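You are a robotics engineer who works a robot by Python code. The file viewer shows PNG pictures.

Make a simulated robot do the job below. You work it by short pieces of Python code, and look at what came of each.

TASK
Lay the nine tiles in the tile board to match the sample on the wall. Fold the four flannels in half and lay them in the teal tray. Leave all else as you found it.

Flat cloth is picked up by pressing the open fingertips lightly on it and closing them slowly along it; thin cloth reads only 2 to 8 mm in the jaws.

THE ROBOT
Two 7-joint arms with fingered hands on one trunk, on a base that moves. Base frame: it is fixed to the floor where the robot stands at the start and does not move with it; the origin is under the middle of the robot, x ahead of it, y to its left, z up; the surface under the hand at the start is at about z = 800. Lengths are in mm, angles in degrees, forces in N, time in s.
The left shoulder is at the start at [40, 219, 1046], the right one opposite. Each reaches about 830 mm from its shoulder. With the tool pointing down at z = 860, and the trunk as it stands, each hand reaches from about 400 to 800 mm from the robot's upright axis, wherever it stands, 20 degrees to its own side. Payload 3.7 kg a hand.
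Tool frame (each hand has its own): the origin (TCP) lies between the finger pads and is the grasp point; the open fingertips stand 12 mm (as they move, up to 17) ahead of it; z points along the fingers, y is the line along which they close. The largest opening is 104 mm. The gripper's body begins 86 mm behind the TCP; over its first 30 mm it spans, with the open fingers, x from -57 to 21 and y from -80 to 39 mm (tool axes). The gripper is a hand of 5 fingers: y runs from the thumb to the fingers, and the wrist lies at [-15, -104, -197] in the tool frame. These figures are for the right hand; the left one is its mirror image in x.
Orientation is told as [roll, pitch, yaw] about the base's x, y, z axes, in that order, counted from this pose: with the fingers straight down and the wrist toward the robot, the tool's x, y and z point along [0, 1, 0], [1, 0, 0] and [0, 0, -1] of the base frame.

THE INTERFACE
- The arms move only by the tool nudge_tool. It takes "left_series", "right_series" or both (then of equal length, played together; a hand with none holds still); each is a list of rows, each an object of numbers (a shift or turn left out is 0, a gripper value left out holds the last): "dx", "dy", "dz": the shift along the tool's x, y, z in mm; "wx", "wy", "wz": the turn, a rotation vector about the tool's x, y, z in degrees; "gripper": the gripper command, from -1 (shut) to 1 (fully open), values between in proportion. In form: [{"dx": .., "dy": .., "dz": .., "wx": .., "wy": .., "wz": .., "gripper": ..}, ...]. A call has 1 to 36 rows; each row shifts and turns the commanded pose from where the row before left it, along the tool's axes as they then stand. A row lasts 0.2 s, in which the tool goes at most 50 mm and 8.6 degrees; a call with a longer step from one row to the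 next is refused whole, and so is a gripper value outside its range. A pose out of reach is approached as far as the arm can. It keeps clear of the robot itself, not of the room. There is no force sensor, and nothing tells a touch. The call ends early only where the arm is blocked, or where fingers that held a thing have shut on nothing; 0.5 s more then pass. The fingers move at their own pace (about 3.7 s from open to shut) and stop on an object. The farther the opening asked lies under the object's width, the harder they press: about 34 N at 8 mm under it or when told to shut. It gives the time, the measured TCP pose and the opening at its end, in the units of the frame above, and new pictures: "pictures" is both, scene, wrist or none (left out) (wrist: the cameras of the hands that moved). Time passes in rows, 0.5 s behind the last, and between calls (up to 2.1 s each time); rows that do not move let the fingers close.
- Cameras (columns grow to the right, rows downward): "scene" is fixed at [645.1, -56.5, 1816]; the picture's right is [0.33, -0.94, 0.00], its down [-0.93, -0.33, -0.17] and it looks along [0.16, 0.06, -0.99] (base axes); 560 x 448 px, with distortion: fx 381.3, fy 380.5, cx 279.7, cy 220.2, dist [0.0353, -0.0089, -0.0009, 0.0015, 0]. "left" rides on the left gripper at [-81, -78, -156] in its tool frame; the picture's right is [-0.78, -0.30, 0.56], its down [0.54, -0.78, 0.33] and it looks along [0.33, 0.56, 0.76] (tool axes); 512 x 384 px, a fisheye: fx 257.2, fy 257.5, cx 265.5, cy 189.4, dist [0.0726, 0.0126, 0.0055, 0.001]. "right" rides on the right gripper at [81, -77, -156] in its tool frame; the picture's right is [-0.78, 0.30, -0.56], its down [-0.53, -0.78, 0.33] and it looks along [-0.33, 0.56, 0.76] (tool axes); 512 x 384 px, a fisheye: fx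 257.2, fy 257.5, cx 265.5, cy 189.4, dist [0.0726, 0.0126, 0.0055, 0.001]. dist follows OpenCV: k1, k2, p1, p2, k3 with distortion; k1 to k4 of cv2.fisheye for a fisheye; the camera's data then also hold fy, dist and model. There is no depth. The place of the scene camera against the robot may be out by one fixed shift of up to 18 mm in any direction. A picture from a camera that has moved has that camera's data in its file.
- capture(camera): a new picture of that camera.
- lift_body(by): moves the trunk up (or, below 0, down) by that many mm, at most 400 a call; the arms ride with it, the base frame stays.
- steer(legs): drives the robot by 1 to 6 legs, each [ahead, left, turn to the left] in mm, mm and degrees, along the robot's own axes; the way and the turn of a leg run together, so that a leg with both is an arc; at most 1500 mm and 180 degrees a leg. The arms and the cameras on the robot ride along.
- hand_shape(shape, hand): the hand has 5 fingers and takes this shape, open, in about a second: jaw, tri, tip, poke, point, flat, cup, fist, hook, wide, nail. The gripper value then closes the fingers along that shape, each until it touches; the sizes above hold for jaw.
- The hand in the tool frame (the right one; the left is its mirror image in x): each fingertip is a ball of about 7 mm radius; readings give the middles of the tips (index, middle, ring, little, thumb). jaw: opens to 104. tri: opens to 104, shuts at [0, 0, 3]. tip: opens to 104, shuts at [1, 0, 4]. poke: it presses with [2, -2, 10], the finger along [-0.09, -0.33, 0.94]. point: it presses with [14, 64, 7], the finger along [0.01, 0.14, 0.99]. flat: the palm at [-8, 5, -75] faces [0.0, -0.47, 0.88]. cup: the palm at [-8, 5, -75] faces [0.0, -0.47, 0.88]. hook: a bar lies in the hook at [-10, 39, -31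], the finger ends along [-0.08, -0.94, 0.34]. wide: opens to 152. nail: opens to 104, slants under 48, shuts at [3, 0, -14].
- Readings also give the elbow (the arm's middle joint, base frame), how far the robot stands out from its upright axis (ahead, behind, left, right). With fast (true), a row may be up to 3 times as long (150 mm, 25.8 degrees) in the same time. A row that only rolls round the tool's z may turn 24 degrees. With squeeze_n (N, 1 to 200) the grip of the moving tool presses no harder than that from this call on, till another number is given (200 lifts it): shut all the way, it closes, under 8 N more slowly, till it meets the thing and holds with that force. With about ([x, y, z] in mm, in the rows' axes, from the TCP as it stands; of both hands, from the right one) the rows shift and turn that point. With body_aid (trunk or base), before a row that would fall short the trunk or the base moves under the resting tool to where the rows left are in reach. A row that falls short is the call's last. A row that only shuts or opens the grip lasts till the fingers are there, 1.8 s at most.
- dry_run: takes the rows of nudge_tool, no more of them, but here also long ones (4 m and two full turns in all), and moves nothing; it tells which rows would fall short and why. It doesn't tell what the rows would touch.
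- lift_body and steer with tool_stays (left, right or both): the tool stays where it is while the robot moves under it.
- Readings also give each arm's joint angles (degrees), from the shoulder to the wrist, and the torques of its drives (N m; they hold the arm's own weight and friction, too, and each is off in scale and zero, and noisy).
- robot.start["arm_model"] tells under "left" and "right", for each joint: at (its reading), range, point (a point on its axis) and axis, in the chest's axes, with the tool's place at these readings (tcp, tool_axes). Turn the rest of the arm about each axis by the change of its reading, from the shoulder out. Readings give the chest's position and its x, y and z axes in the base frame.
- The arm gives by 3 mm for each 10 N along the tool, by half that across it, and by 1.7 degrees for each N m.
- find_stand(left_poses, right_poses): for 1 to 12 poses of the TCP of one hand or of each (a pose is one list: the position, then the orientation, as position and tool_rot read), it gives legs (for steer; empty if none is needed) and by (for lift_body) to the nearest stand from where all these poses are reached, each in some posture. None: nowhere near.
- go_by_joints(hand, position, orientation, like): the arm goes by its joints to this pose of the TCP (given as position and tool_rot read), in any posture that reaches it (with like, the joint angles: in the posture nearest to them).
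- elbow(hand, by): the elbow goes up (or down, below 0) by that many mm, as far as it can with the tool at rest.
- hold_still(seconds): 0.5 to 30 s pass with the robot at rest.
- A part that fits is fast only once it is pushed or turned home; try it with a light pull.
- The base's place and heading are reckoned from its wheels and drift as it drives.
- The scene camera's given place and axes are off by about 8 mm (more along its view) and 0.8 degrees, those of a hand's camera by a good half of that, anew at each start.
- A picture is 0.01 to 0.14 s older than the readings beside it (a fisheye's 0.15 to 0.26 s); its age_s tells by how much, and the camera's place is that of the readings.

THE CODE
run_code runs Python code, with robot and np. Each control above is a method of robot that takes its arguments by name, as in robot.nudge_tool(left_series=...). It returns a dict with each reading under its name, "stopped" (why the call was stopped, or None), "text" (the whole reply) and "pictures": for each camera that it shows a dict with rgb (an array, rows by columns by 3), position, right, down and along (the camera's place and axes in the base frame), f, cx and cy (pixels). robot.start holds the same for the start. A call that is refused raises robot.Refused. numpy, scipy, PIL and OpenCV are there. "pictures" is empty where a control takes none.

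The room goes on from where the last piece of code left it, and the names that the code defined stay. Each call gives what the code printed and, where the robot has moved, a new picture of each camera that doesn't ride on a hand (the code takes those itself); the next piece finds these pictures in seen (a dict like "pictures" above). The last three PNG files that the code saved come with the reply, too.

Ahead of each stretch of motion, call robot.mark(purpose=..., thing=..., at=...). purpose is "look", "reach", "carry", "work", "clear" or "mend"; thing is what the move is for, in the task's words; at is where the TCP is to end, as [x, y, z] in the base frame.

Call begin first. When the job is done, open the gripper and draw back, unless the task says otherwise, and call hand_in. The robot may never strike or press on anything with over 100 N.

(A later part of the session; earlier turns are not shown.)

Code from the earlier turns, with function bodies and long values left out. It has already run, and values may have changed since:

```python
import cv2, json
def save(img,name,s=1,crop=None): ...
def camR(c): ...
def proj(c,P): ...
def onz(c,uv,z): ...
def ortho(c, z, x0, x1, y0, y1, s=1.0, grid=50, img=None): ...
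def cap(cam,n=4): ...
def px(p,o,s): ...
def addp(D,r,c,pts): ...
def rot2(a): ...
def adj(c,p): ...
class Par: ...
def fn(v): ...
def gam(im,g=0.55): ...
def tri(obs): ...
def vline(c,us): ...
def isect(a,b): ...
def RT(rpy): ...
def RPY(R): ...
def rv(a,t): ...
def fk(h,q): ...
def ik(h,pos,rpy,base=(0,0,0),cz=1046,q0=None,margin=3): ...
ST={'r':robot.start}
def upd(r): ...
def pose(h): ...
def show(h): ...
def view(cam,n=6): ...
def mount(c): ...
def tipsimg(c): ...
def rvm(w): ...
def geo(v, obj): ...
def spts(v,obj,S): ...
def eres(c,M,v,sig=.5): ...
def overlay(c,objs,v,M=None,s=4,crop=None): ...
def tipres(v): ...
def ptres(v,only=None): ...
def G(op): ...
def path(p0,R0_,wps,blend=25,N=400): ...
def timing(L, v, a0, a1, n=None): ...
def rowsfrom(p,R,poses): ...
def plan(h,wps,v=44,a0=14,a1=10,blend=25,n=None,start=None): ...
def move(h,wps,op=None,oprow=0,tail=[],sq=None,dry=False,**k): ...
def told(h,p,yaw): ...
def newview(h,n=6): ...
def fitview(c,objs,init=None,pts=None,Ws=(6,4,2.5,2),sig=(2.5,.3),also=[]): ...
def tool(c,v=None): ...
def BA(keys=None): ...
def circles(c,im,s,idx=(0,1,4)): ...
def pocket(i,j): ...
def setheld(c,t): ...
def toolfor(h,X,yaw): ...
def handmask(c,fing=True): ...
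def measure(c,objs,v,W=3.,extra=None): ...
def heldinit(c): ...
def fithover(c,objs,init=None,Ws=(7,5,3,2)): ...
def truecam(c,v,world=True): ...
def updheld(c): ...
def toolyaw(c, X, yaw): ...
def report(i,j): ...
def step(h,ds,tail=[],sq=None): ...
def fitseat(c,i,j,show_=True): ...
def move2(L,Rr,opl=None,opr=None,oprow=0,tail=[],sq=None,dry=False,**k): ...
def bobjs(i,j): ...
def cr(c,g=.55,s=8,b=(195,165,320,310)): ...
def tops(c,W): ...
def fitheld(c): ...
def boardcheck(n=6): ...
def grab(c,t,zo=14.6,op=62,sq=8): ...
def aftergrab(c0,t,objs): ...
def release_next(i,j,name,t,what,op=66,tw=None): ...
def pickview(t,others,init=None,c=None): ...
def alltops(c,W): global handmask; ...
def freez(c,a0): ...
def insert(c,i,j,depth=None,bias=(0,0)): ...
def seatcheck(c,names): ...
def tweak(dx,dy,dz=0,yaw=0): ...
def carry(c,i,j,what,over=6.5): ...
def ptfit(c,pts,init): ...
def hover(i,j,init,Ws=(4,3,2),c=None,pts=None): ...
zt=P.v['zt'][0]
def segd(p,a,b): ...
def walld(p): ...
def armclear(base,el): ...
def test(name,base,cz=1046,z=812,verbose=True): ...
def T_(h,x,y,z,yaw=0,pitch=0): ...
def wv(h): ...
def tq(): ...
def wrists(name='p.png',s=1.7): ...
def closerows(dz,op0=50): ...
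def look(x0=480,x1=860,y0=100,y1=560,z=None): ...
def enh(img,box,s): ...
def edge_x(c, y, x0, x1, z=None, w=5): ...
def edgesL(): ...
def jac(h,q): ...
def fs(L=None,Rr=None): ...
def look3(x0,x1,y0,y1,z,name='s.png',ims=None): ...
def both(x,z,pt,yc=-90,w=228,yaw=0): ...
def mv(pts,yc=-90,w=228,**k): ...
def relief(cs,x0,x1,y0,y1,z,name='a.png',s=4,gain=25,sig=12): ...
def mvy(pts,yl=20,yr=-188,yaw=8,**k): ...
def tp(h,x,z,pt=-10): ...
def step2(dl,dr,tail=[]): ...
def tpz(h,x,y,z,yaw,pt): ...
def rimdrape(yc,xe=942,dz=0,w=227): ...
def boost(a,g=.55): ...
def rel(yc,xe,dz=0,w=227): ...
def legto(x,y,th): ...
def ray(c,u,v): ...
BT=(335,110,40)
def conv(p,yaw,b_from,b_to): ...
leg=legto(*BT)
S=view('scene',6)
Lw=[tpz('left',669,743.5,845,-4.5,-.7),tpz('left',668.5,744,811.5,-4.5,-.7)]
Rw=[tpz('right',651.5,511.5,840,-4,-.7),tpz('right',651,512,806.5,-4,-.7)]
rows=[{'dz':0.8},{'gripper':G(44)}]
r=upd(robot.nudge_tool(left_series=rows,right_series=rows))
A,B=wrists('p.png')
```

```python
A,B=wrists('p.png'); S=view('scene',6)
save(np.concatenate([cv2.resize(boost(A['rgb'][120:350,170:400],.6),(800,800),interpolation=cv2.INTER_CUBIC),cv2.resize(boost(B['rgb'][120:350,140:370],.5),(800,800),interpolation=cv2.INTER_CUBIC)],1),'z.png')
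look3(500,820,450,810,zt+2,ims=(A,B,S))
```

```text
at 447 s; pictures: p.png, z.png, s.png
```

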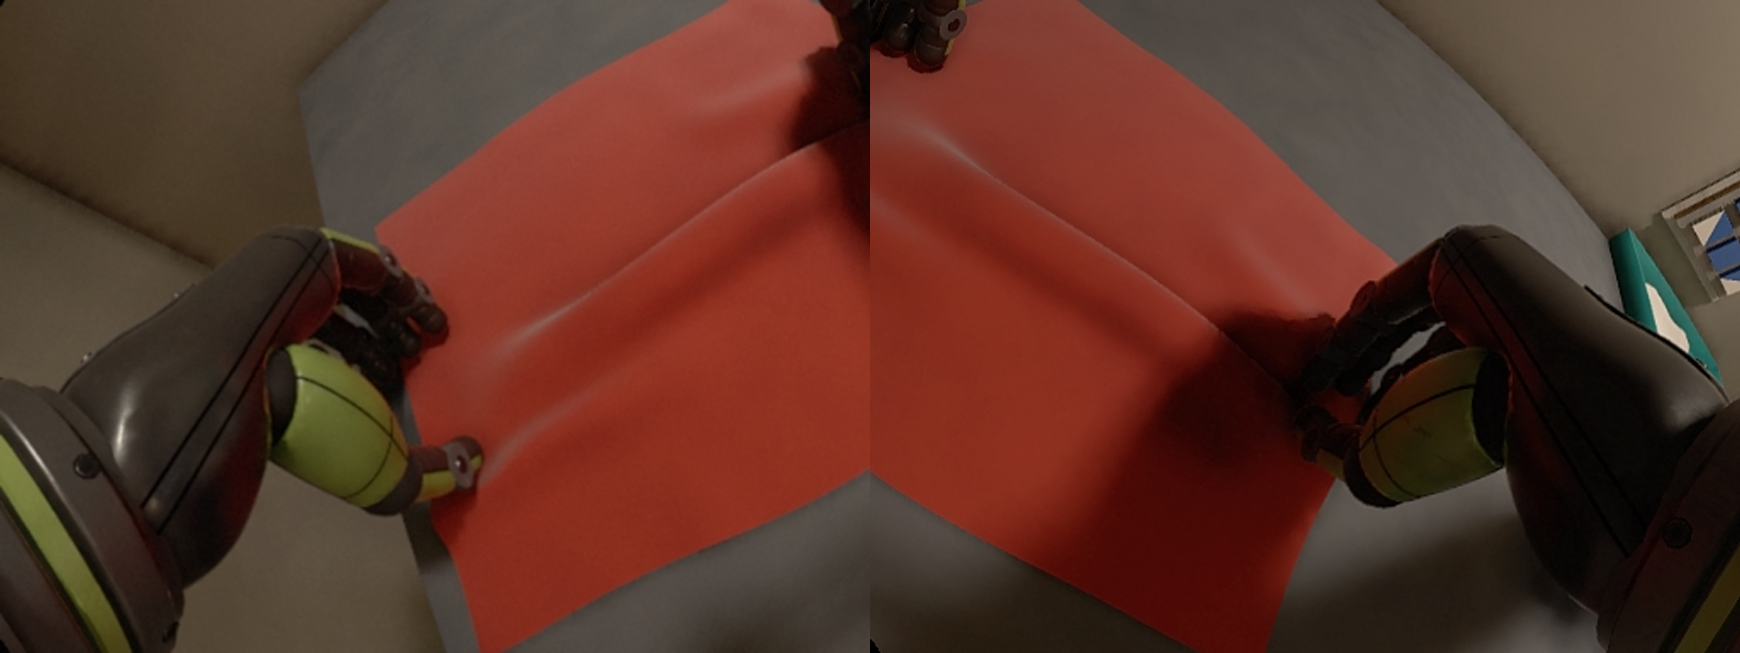

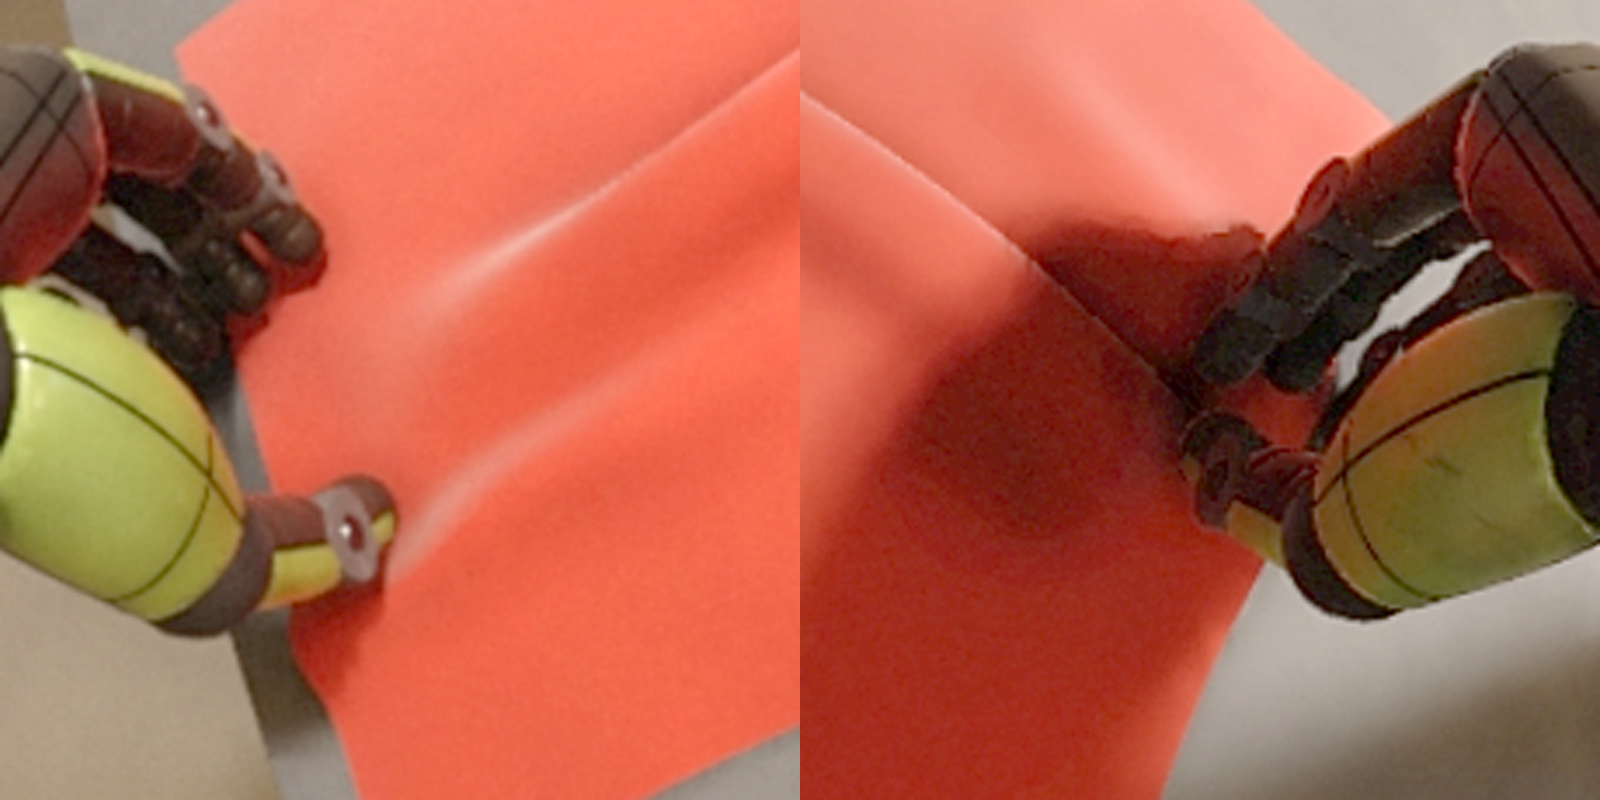

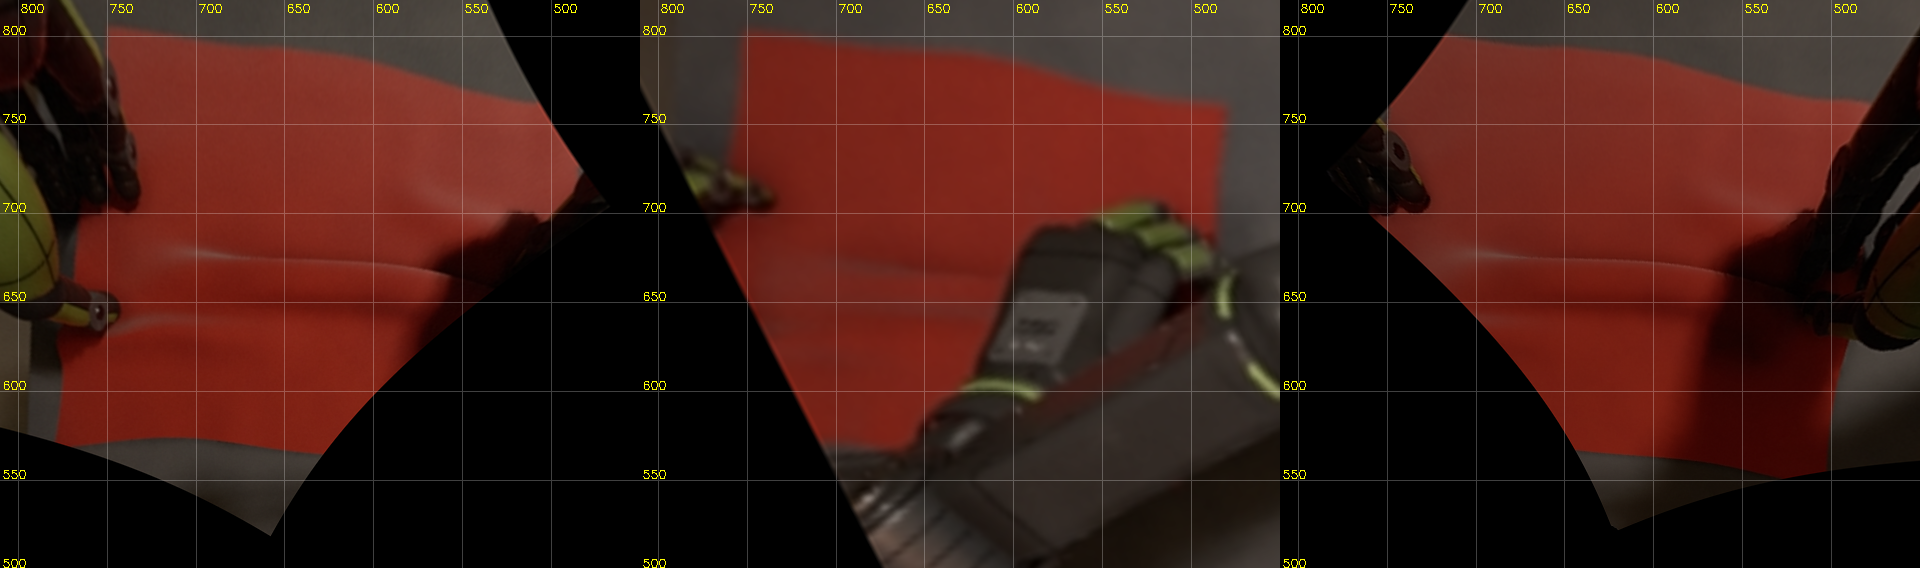

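```python
r=upd(robot.nudge_tool(left_series=[{'gripper':-1},{},{}])); tq(); show('left'); show('right')
A,B=wrists('p.png')
save(np.concatenate([cv2.resize(boost(A['rgb'][120:350,170:400],.6),(800,800),interpolation=cv2.INTER_CUBIC),cv2.resize(boost(B['rgb'][120:350,140:370],.5),(800,800),interpolation=cv2.INTER_CUBIC)],1),'z.png')
```

```text
L [672.2, 744.3, 813.6] 45.5 [12.56, 1.33, 3.22, 0.37, 0.17, 0.77, -0.22] | R [652.5, 510.2, 808.9] 16.3 [11.82, -1.63, 2.7, 1.59, 0.98, -0.25, 0.01]
left t 452.8 [672.2, 744.3, 813.6] [0.0, -0.6, -4.5] open 45.5 
  tips [[-5.1, 28.9, 3.8], [11.3, 29.0, 3.4], [28.0, 29.1, 0.7], [42.3, 32.1, -11.9], [0.0, -30.2, 2.6]] 
  q [80.4, 39.6, -74.9, 50.0, 100.9, -61.1, -38.5] tq [12.56, 1.33, 3.22, 0.37, 0.17, 0.77, -0.22] elb [320.1, 609.1, 1005.1]
right t 452.8 [652.5, 510.2, 808.9] [0.3, -1.1, -4.0] open 16.3 
  tips [[6.1, 8.5, 3.6], [-11.4, 16.7, 2.5], [-28.0, 7.2, 1.0], [-42.4, 9.2, -11.9], [0.1, -10.7, 1.3]] 
  q [88.7, -18.5, -96.3, 61.6, -121.1, 104.0, -60.5] tq [11.82, -1.63, 2.7, 1.59, 0.98, -0.25, 0.01] elb [662.1, 233.1, 1033.9]
at 453 s; pictures: scene, p.png, z.png
```

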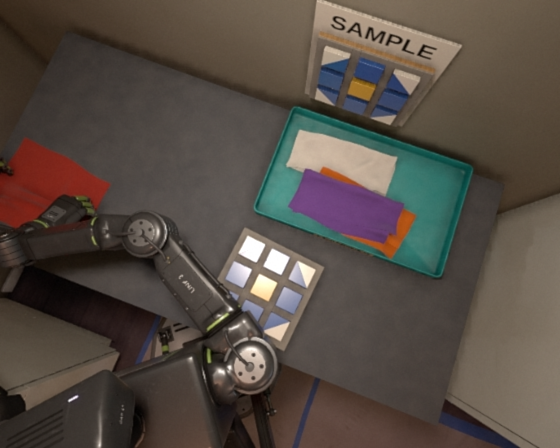

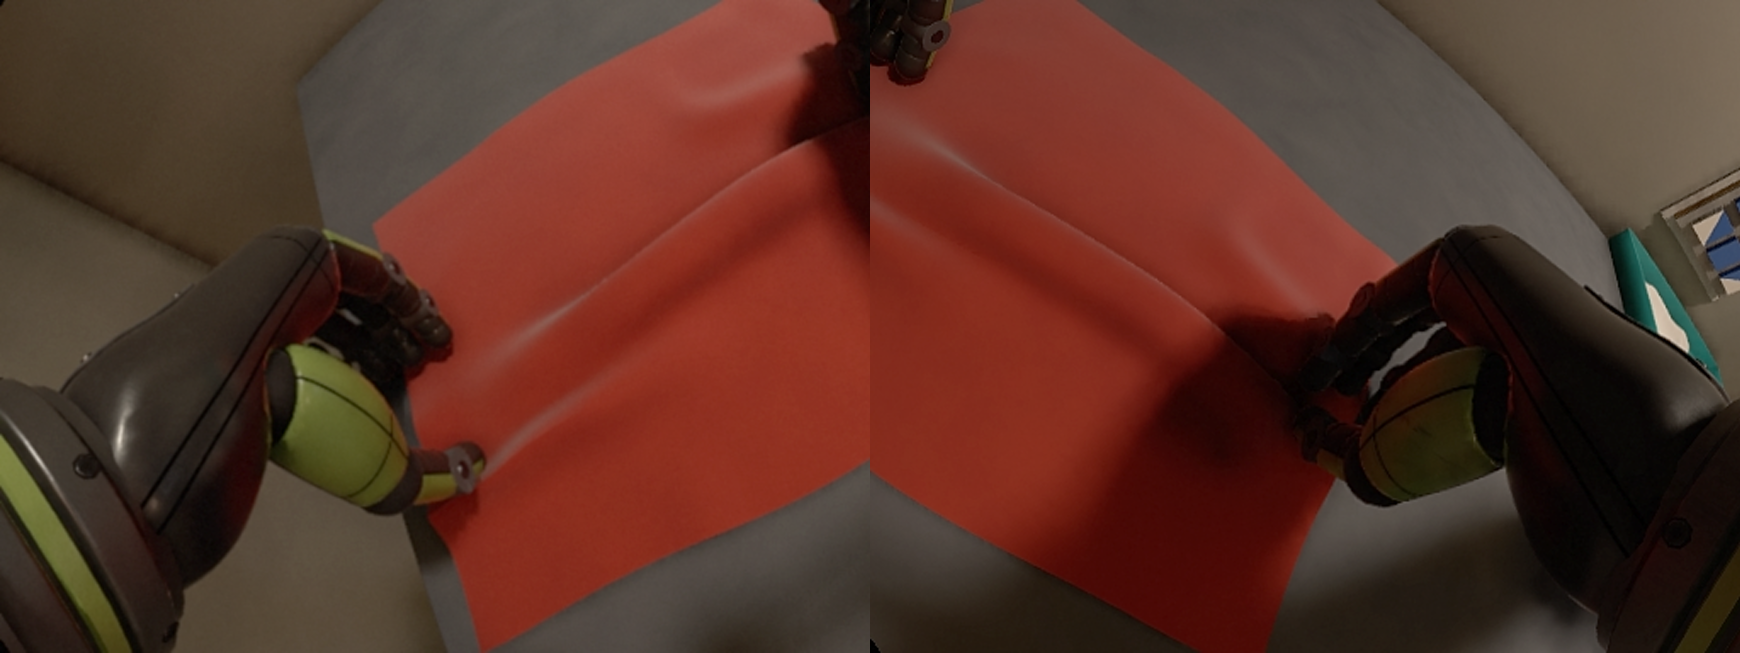

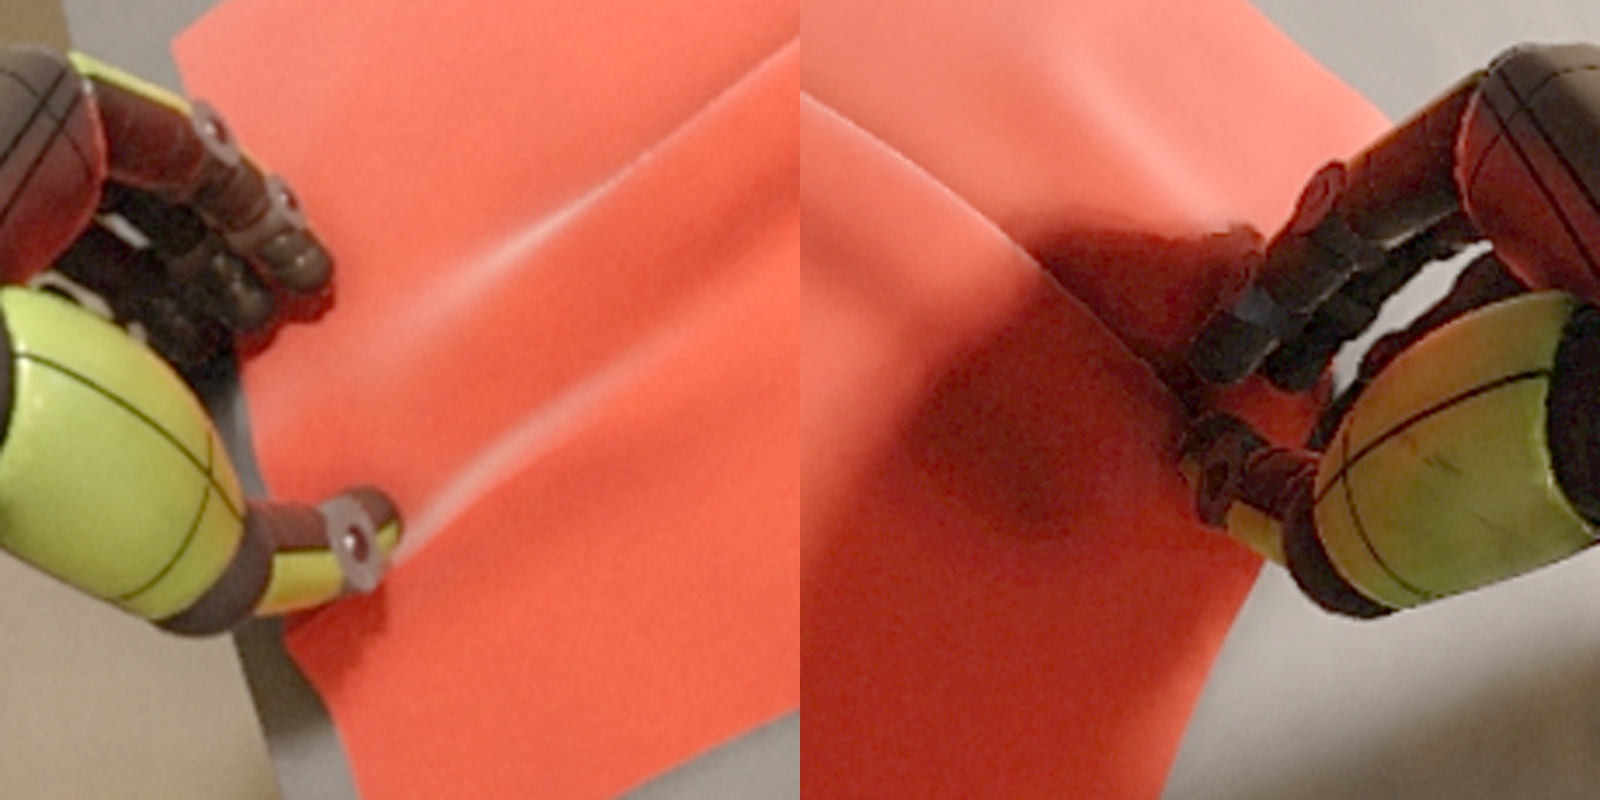

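```python
r=upd(robot.capture(camera='left')); print(r.get('left_opening'), r.get('left_fingertips'), r.get('right_opening'), r.get('right_fingertips'))
A,B=wrists('p.png'); S=view('scene',6)
look3(500,820,450,810,zt+2,ims=(A,B,S))
```

```text
None None None None
at 453 s; pictures: p.png, s.png
```

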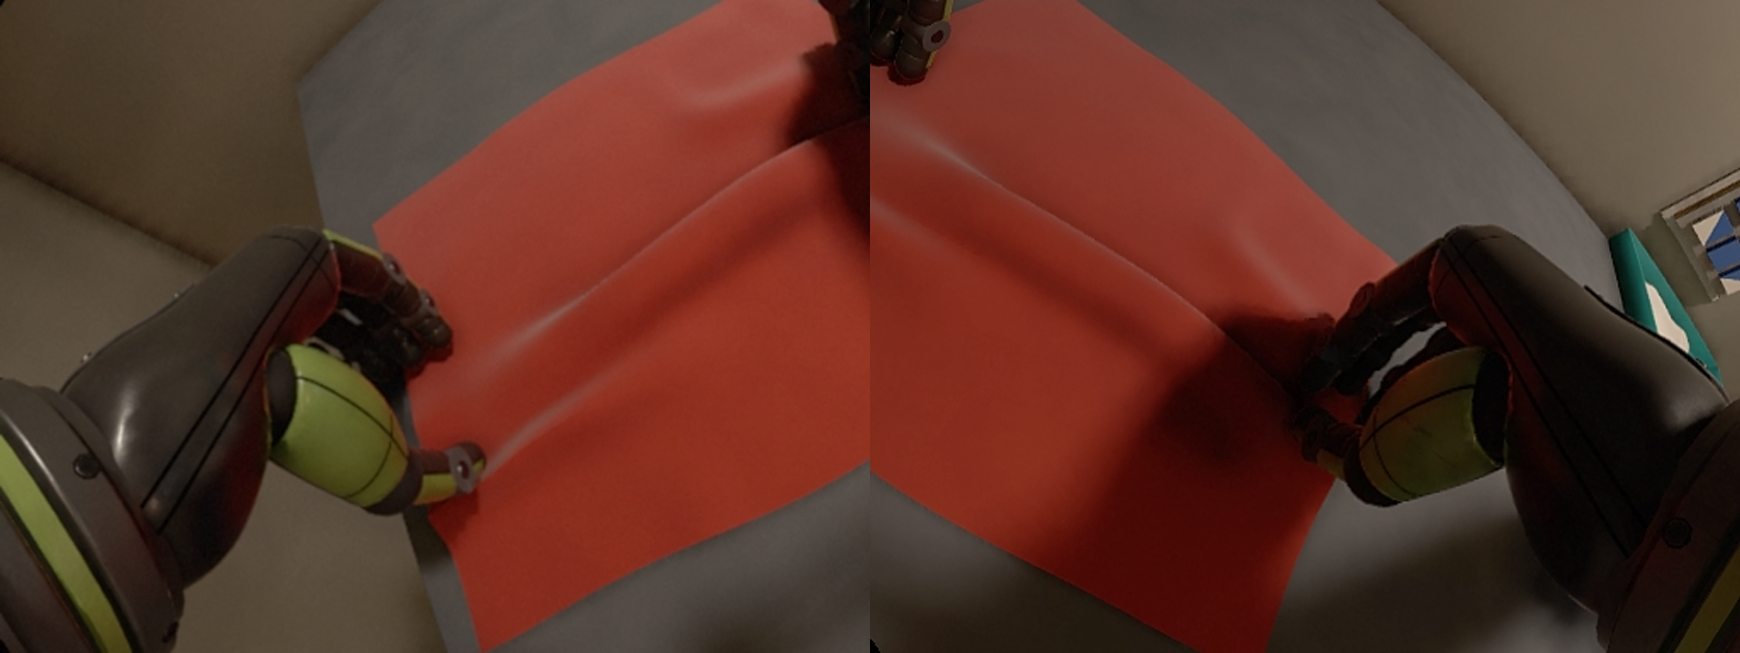

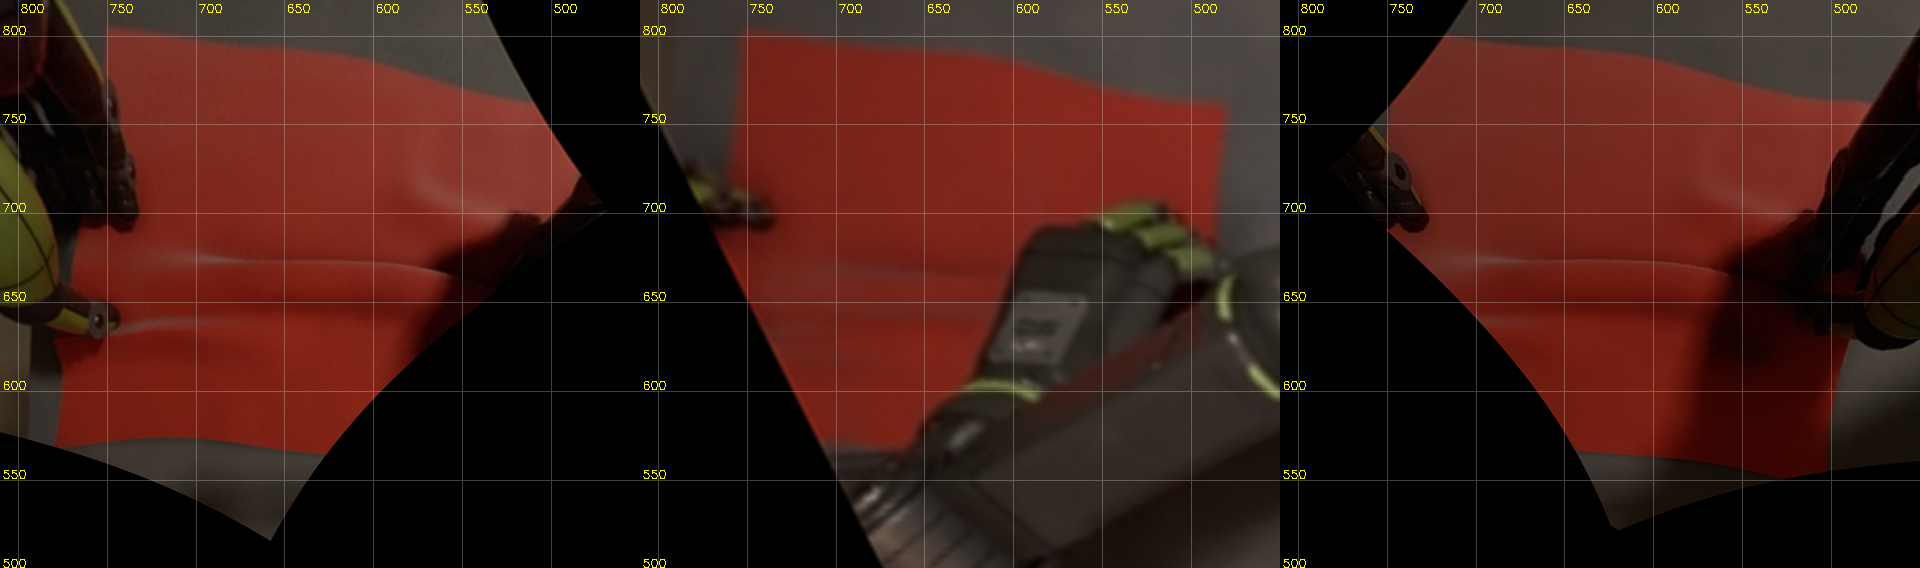

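```python
if 'left_position' not in ST['r']: upd(robot.hold_still(seconds=0.5))
robot.mark(purpose='mend',thing='red flannel',at=[668,743,838])
r=move2([tpz('left',667,743,839,-5,-.7)],[tpz('right',650,513,834,-5,-.7)],opl=68,opr=62,oprow=2,v=9,a0=5,a1=4,tail=[{},{},{},{},{}]); tq()
A,B=wrists('p.png'); S=view('scene',6)
look3(500,820,450,810,zt+2,ims=(A,B,S))
```

```text
L [672.2, 742.0, 836.5] 65.3 [16.57, 1.6, 5.22, 0.53, 0.46, 0.64, -0.01] | R [647.1, 510.3, 830.9] 60.7 [15.56, 0.86, 3.23, -0.03, -0.51, 0.48, 0.07]
at 455 s; pictures: scene, p.png, s.png
```

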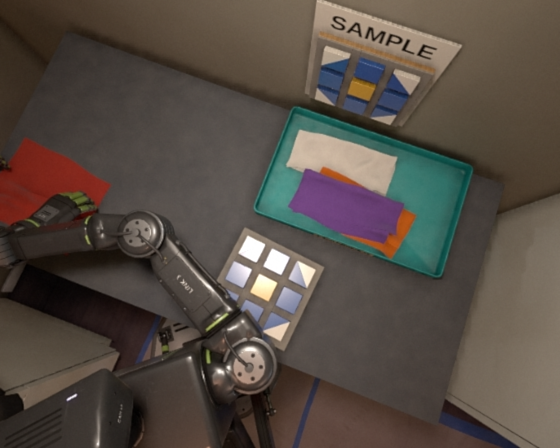

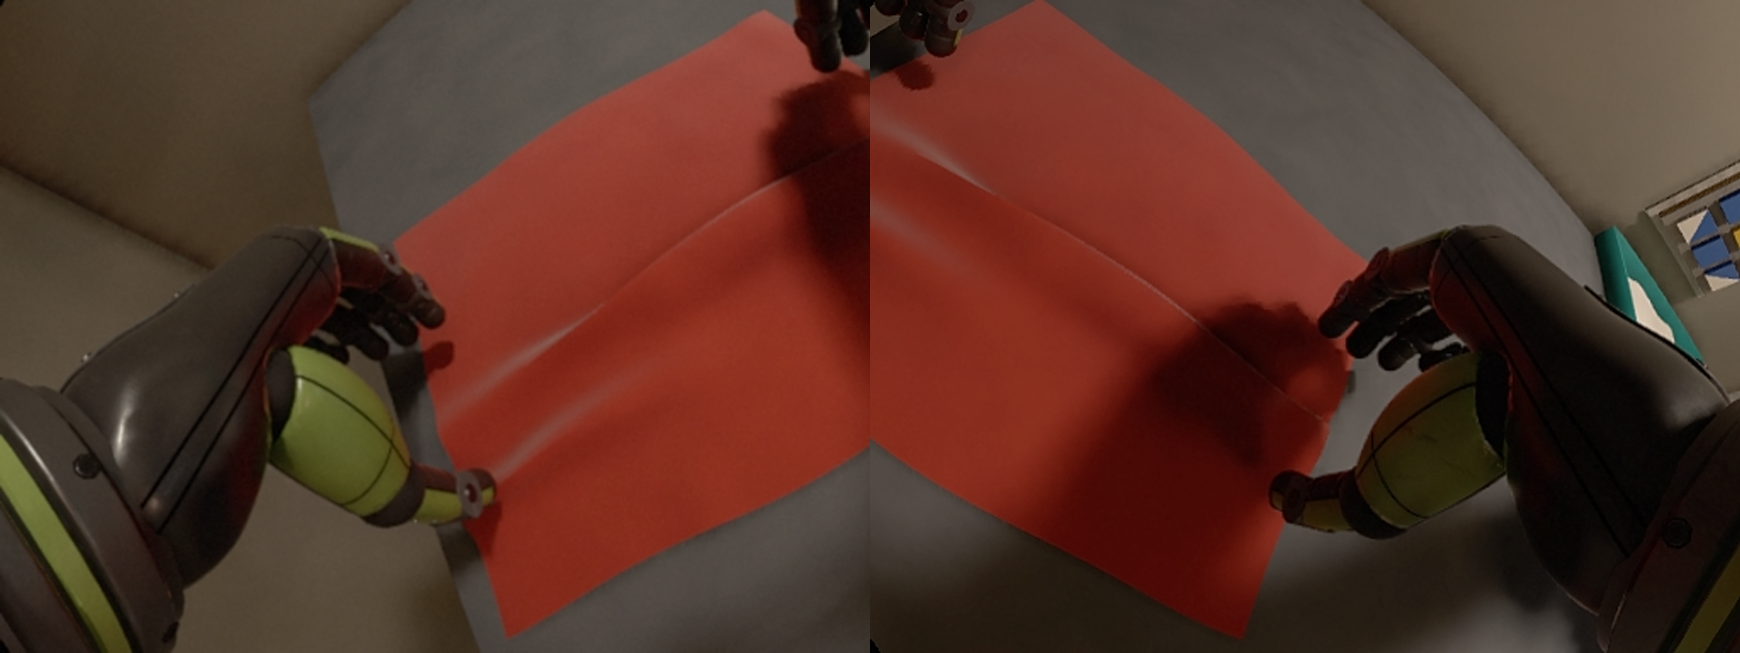

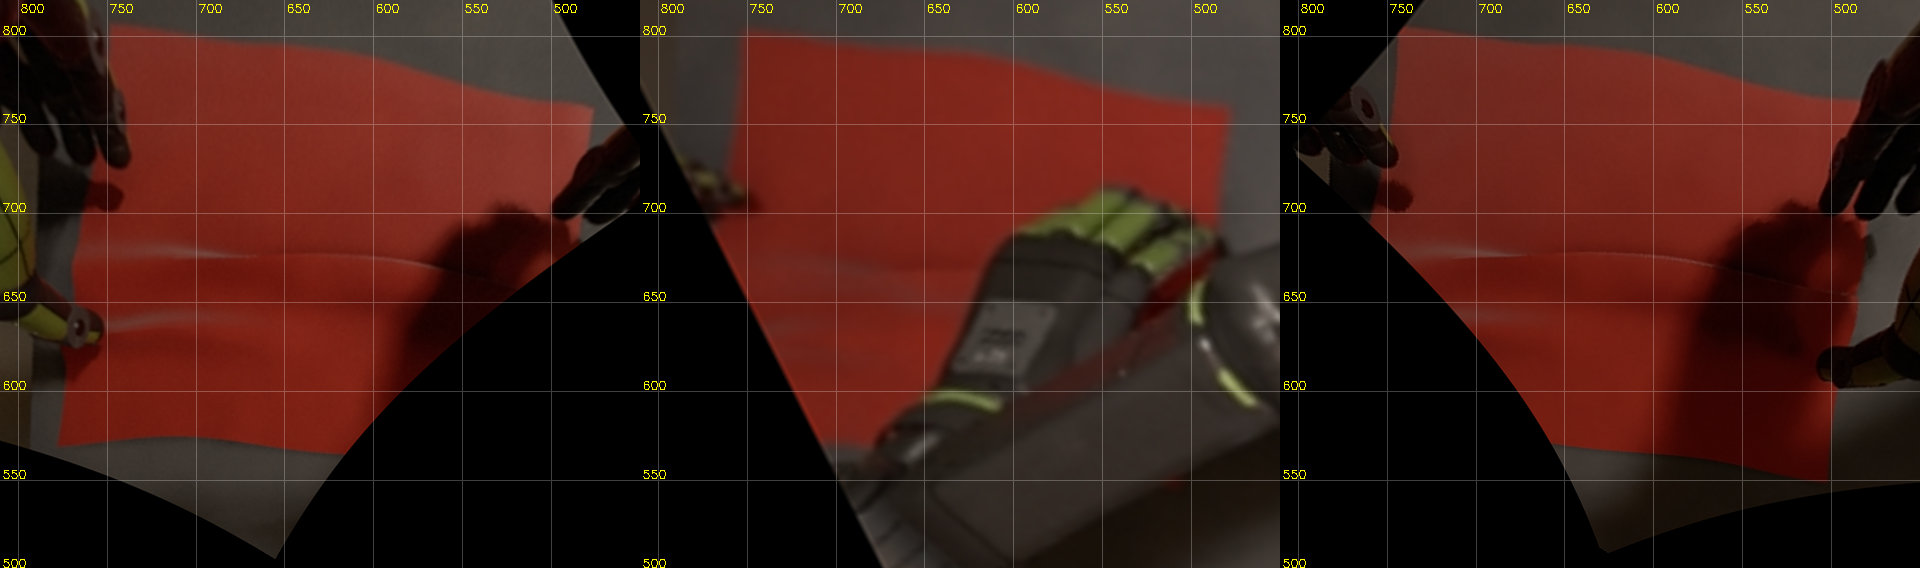

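```python
robot.mark(purpose='reach',thing='red flannel',at=[670,743,812])
r=move2([tpz('left',670,742,812.2,-6,-.7)],[tpz('right',647,514,807.2,-6,-.7)],opr=56,v=9,a0=5,a1=3); tq()
A,B=wrists('a.png')
r=upd(robot.nudge_tool(left_series=[{'gripper':-1},{},{},{}])); tq(); show('left')
A,B=wrists('p.png')
save(np.concatenate([cv2.resize(boost(A['rgb'][120:350,170:400],.6),(800,800),interpolation=cv2.INTER_CUBIC),cv2.resize(boost(B['rgb'][120:350,140:370],.5),(800,800),interpolation=cv2.INTER_CUBIC)],1),'z.png')
```

```text
L [674.0, 743.0, 813.9] 65.5 [14.5, 0.59, 4.06, 0.79, 0.47, 0.19, -0.01] | R [646.4, 512.1, 809.6] 55.4 [13.01, 0.82, 2.01, -0.2, -0.15, 0.19, 0.02]
L [673.5, 741.9, 814.6] 0.0 [13.98, 0.35, 3.48, 0.53, 0.26, 0.56, -0.07] | R [646.5, 511.8, 809.8] 55.7 [12.75, 0.37, 2.27, 0.19, -0.04, -0.06, 0.06]
left t 460.7 [673.5, 741.9, 814.6] [0.3, -1.0, -6.0] open 0.0 
  tips [[-6.2, -0.7, 3.2], [11.5, -1.1, 4.1], [28.9, 0.1, 1.7], [43.1, 1.1, -11.5], [1.2, -8.7, 0.7]] 
  q [79.8, 39.4, -73.4, 50.0, 100.6, -61.7, -40.2] tq [13.98, 0.35, 3.48, 0.53, 0.26, 0.56, -0.07] elb [320.9, 607.9, 1003.1]
at 461 s; pictures: scene, a.png, p.png, z.png
```

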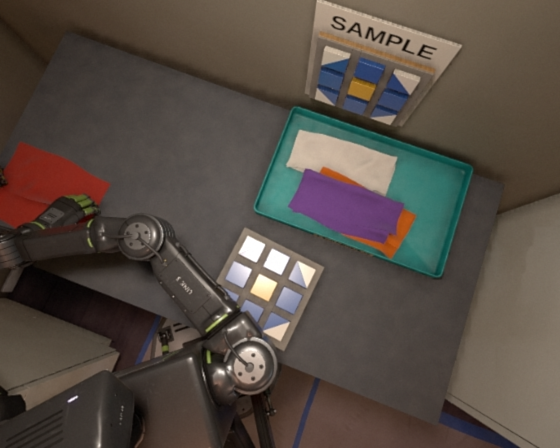

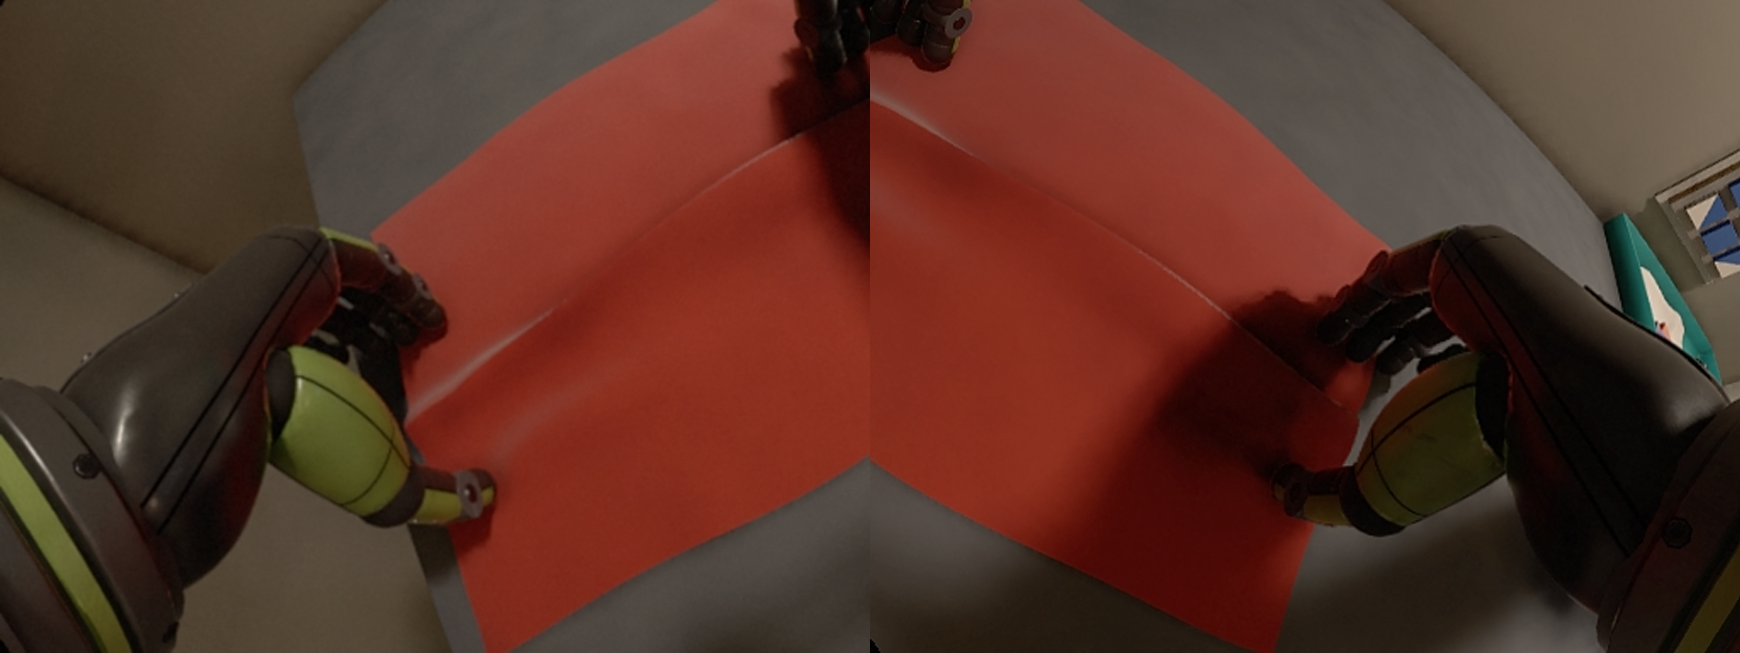

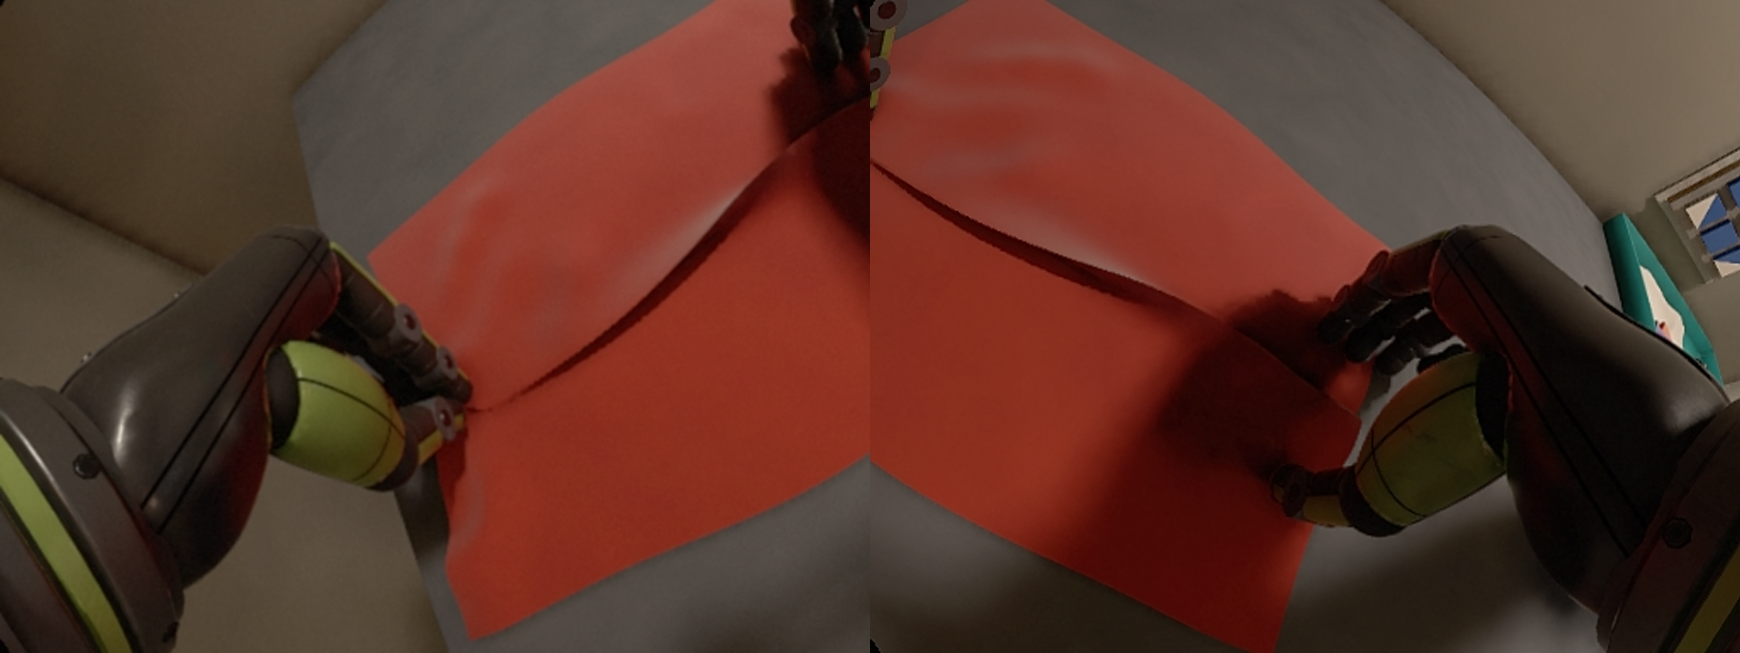

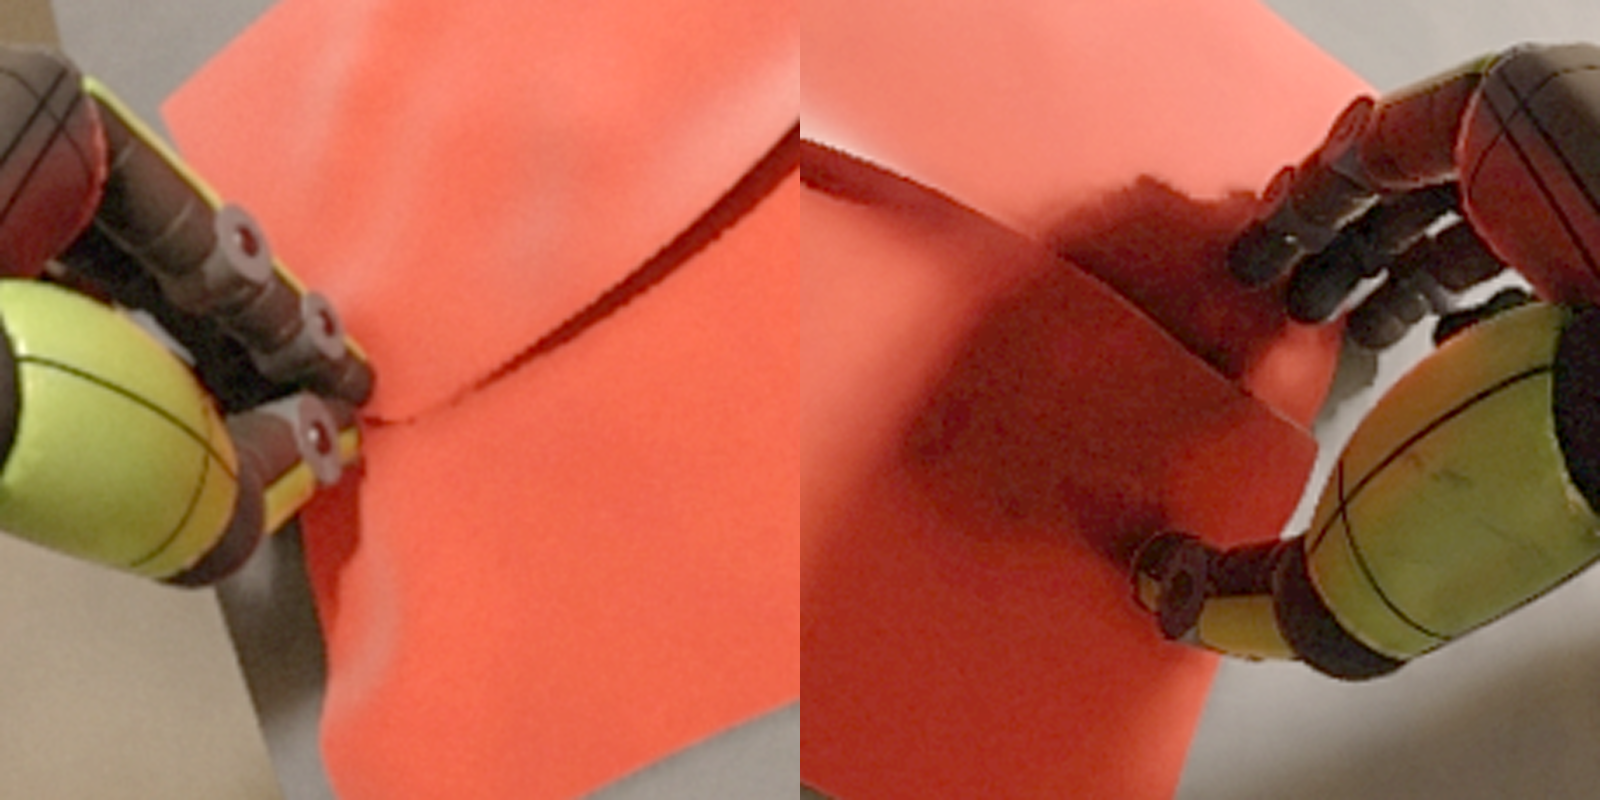

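```python
A,B=wrists('p.png'); S=view('scene',6)
look3(500,820,450,810,zt+2,ims=(A,B,S))
```

```text
at 461 s; pictures: p.png, s.png
```

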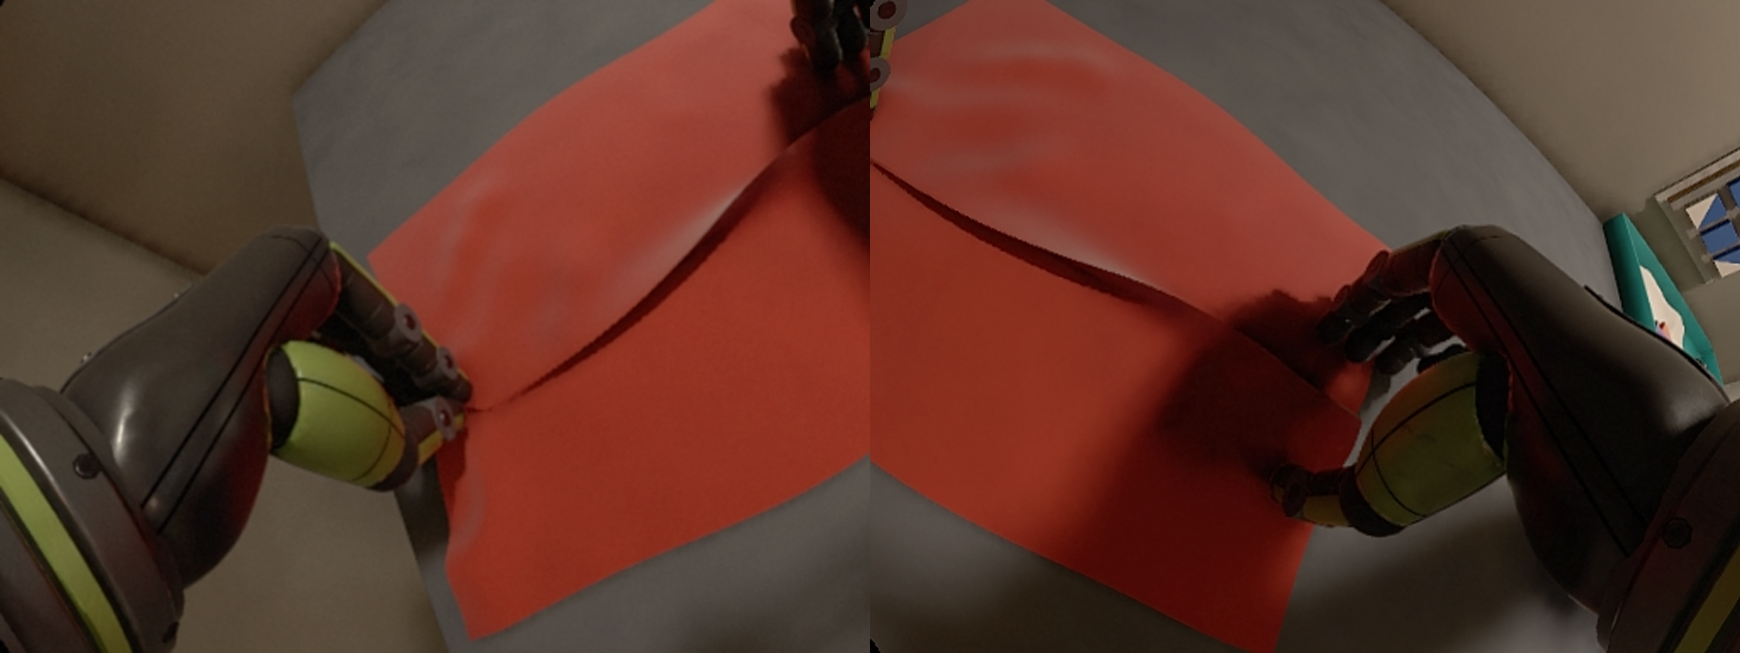

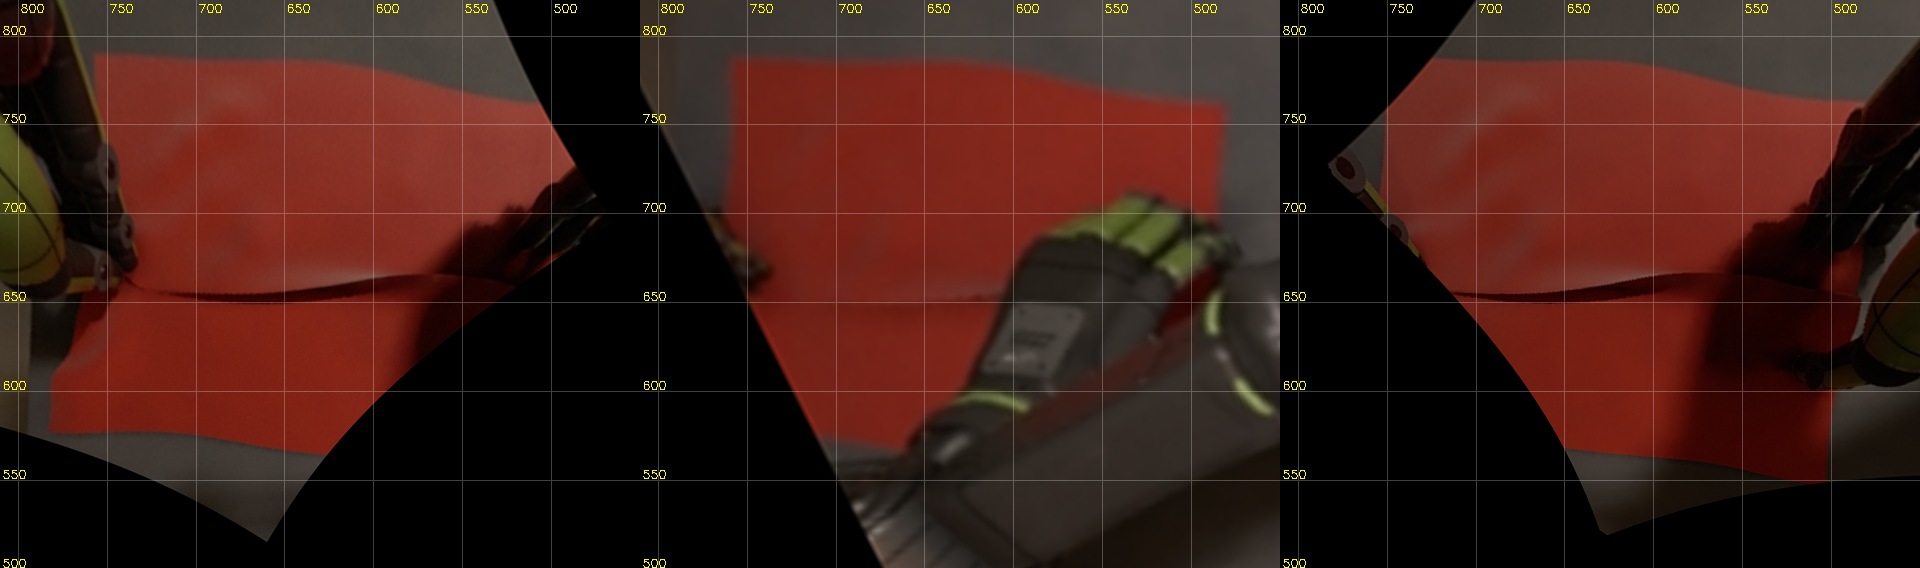

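```python
robot.mark(purpose='work',thing='red flannel',at=[670,740,836])
r=move('left',[tpz('left',670,740.5,838,-6,-.7)],v=8,a0=4,a1=4); tq(); show('left')
A,B=wrists('p.png')
```

```text
L [674.7, 741.6, 836.1] 0.0 [16.45, 0.6, 4.82, 0.42, 0.47, 0.57, -0.06] | R [646.6, 512.3, 810.1] 57.3 [12.76, 0.63, 2.02, 0.42, 0.04, 0.04, 0.05]
left t 462.0 [674.7, 741.6, 836.1] [0.0, -0.5, -6.1] open 0.0 
  tips [[-6.2, -0.7, 3.2], [11.5, -1.1, 4.1], [28.9, 0.1, 1.7], [43.1, 1.1, -11.5], [1.3, -8.4, 1.1]] 
  q [82.1, 39.1, -73.0, 49.8, 100.0, -64.5, -38.8] tq [16.45, 0.6, 4.82, 0.42, 0.47, 0.57, -0.06] elb [323.1, 607.8, 1013.1]
at 462 s; pictures: scene, p.png
```

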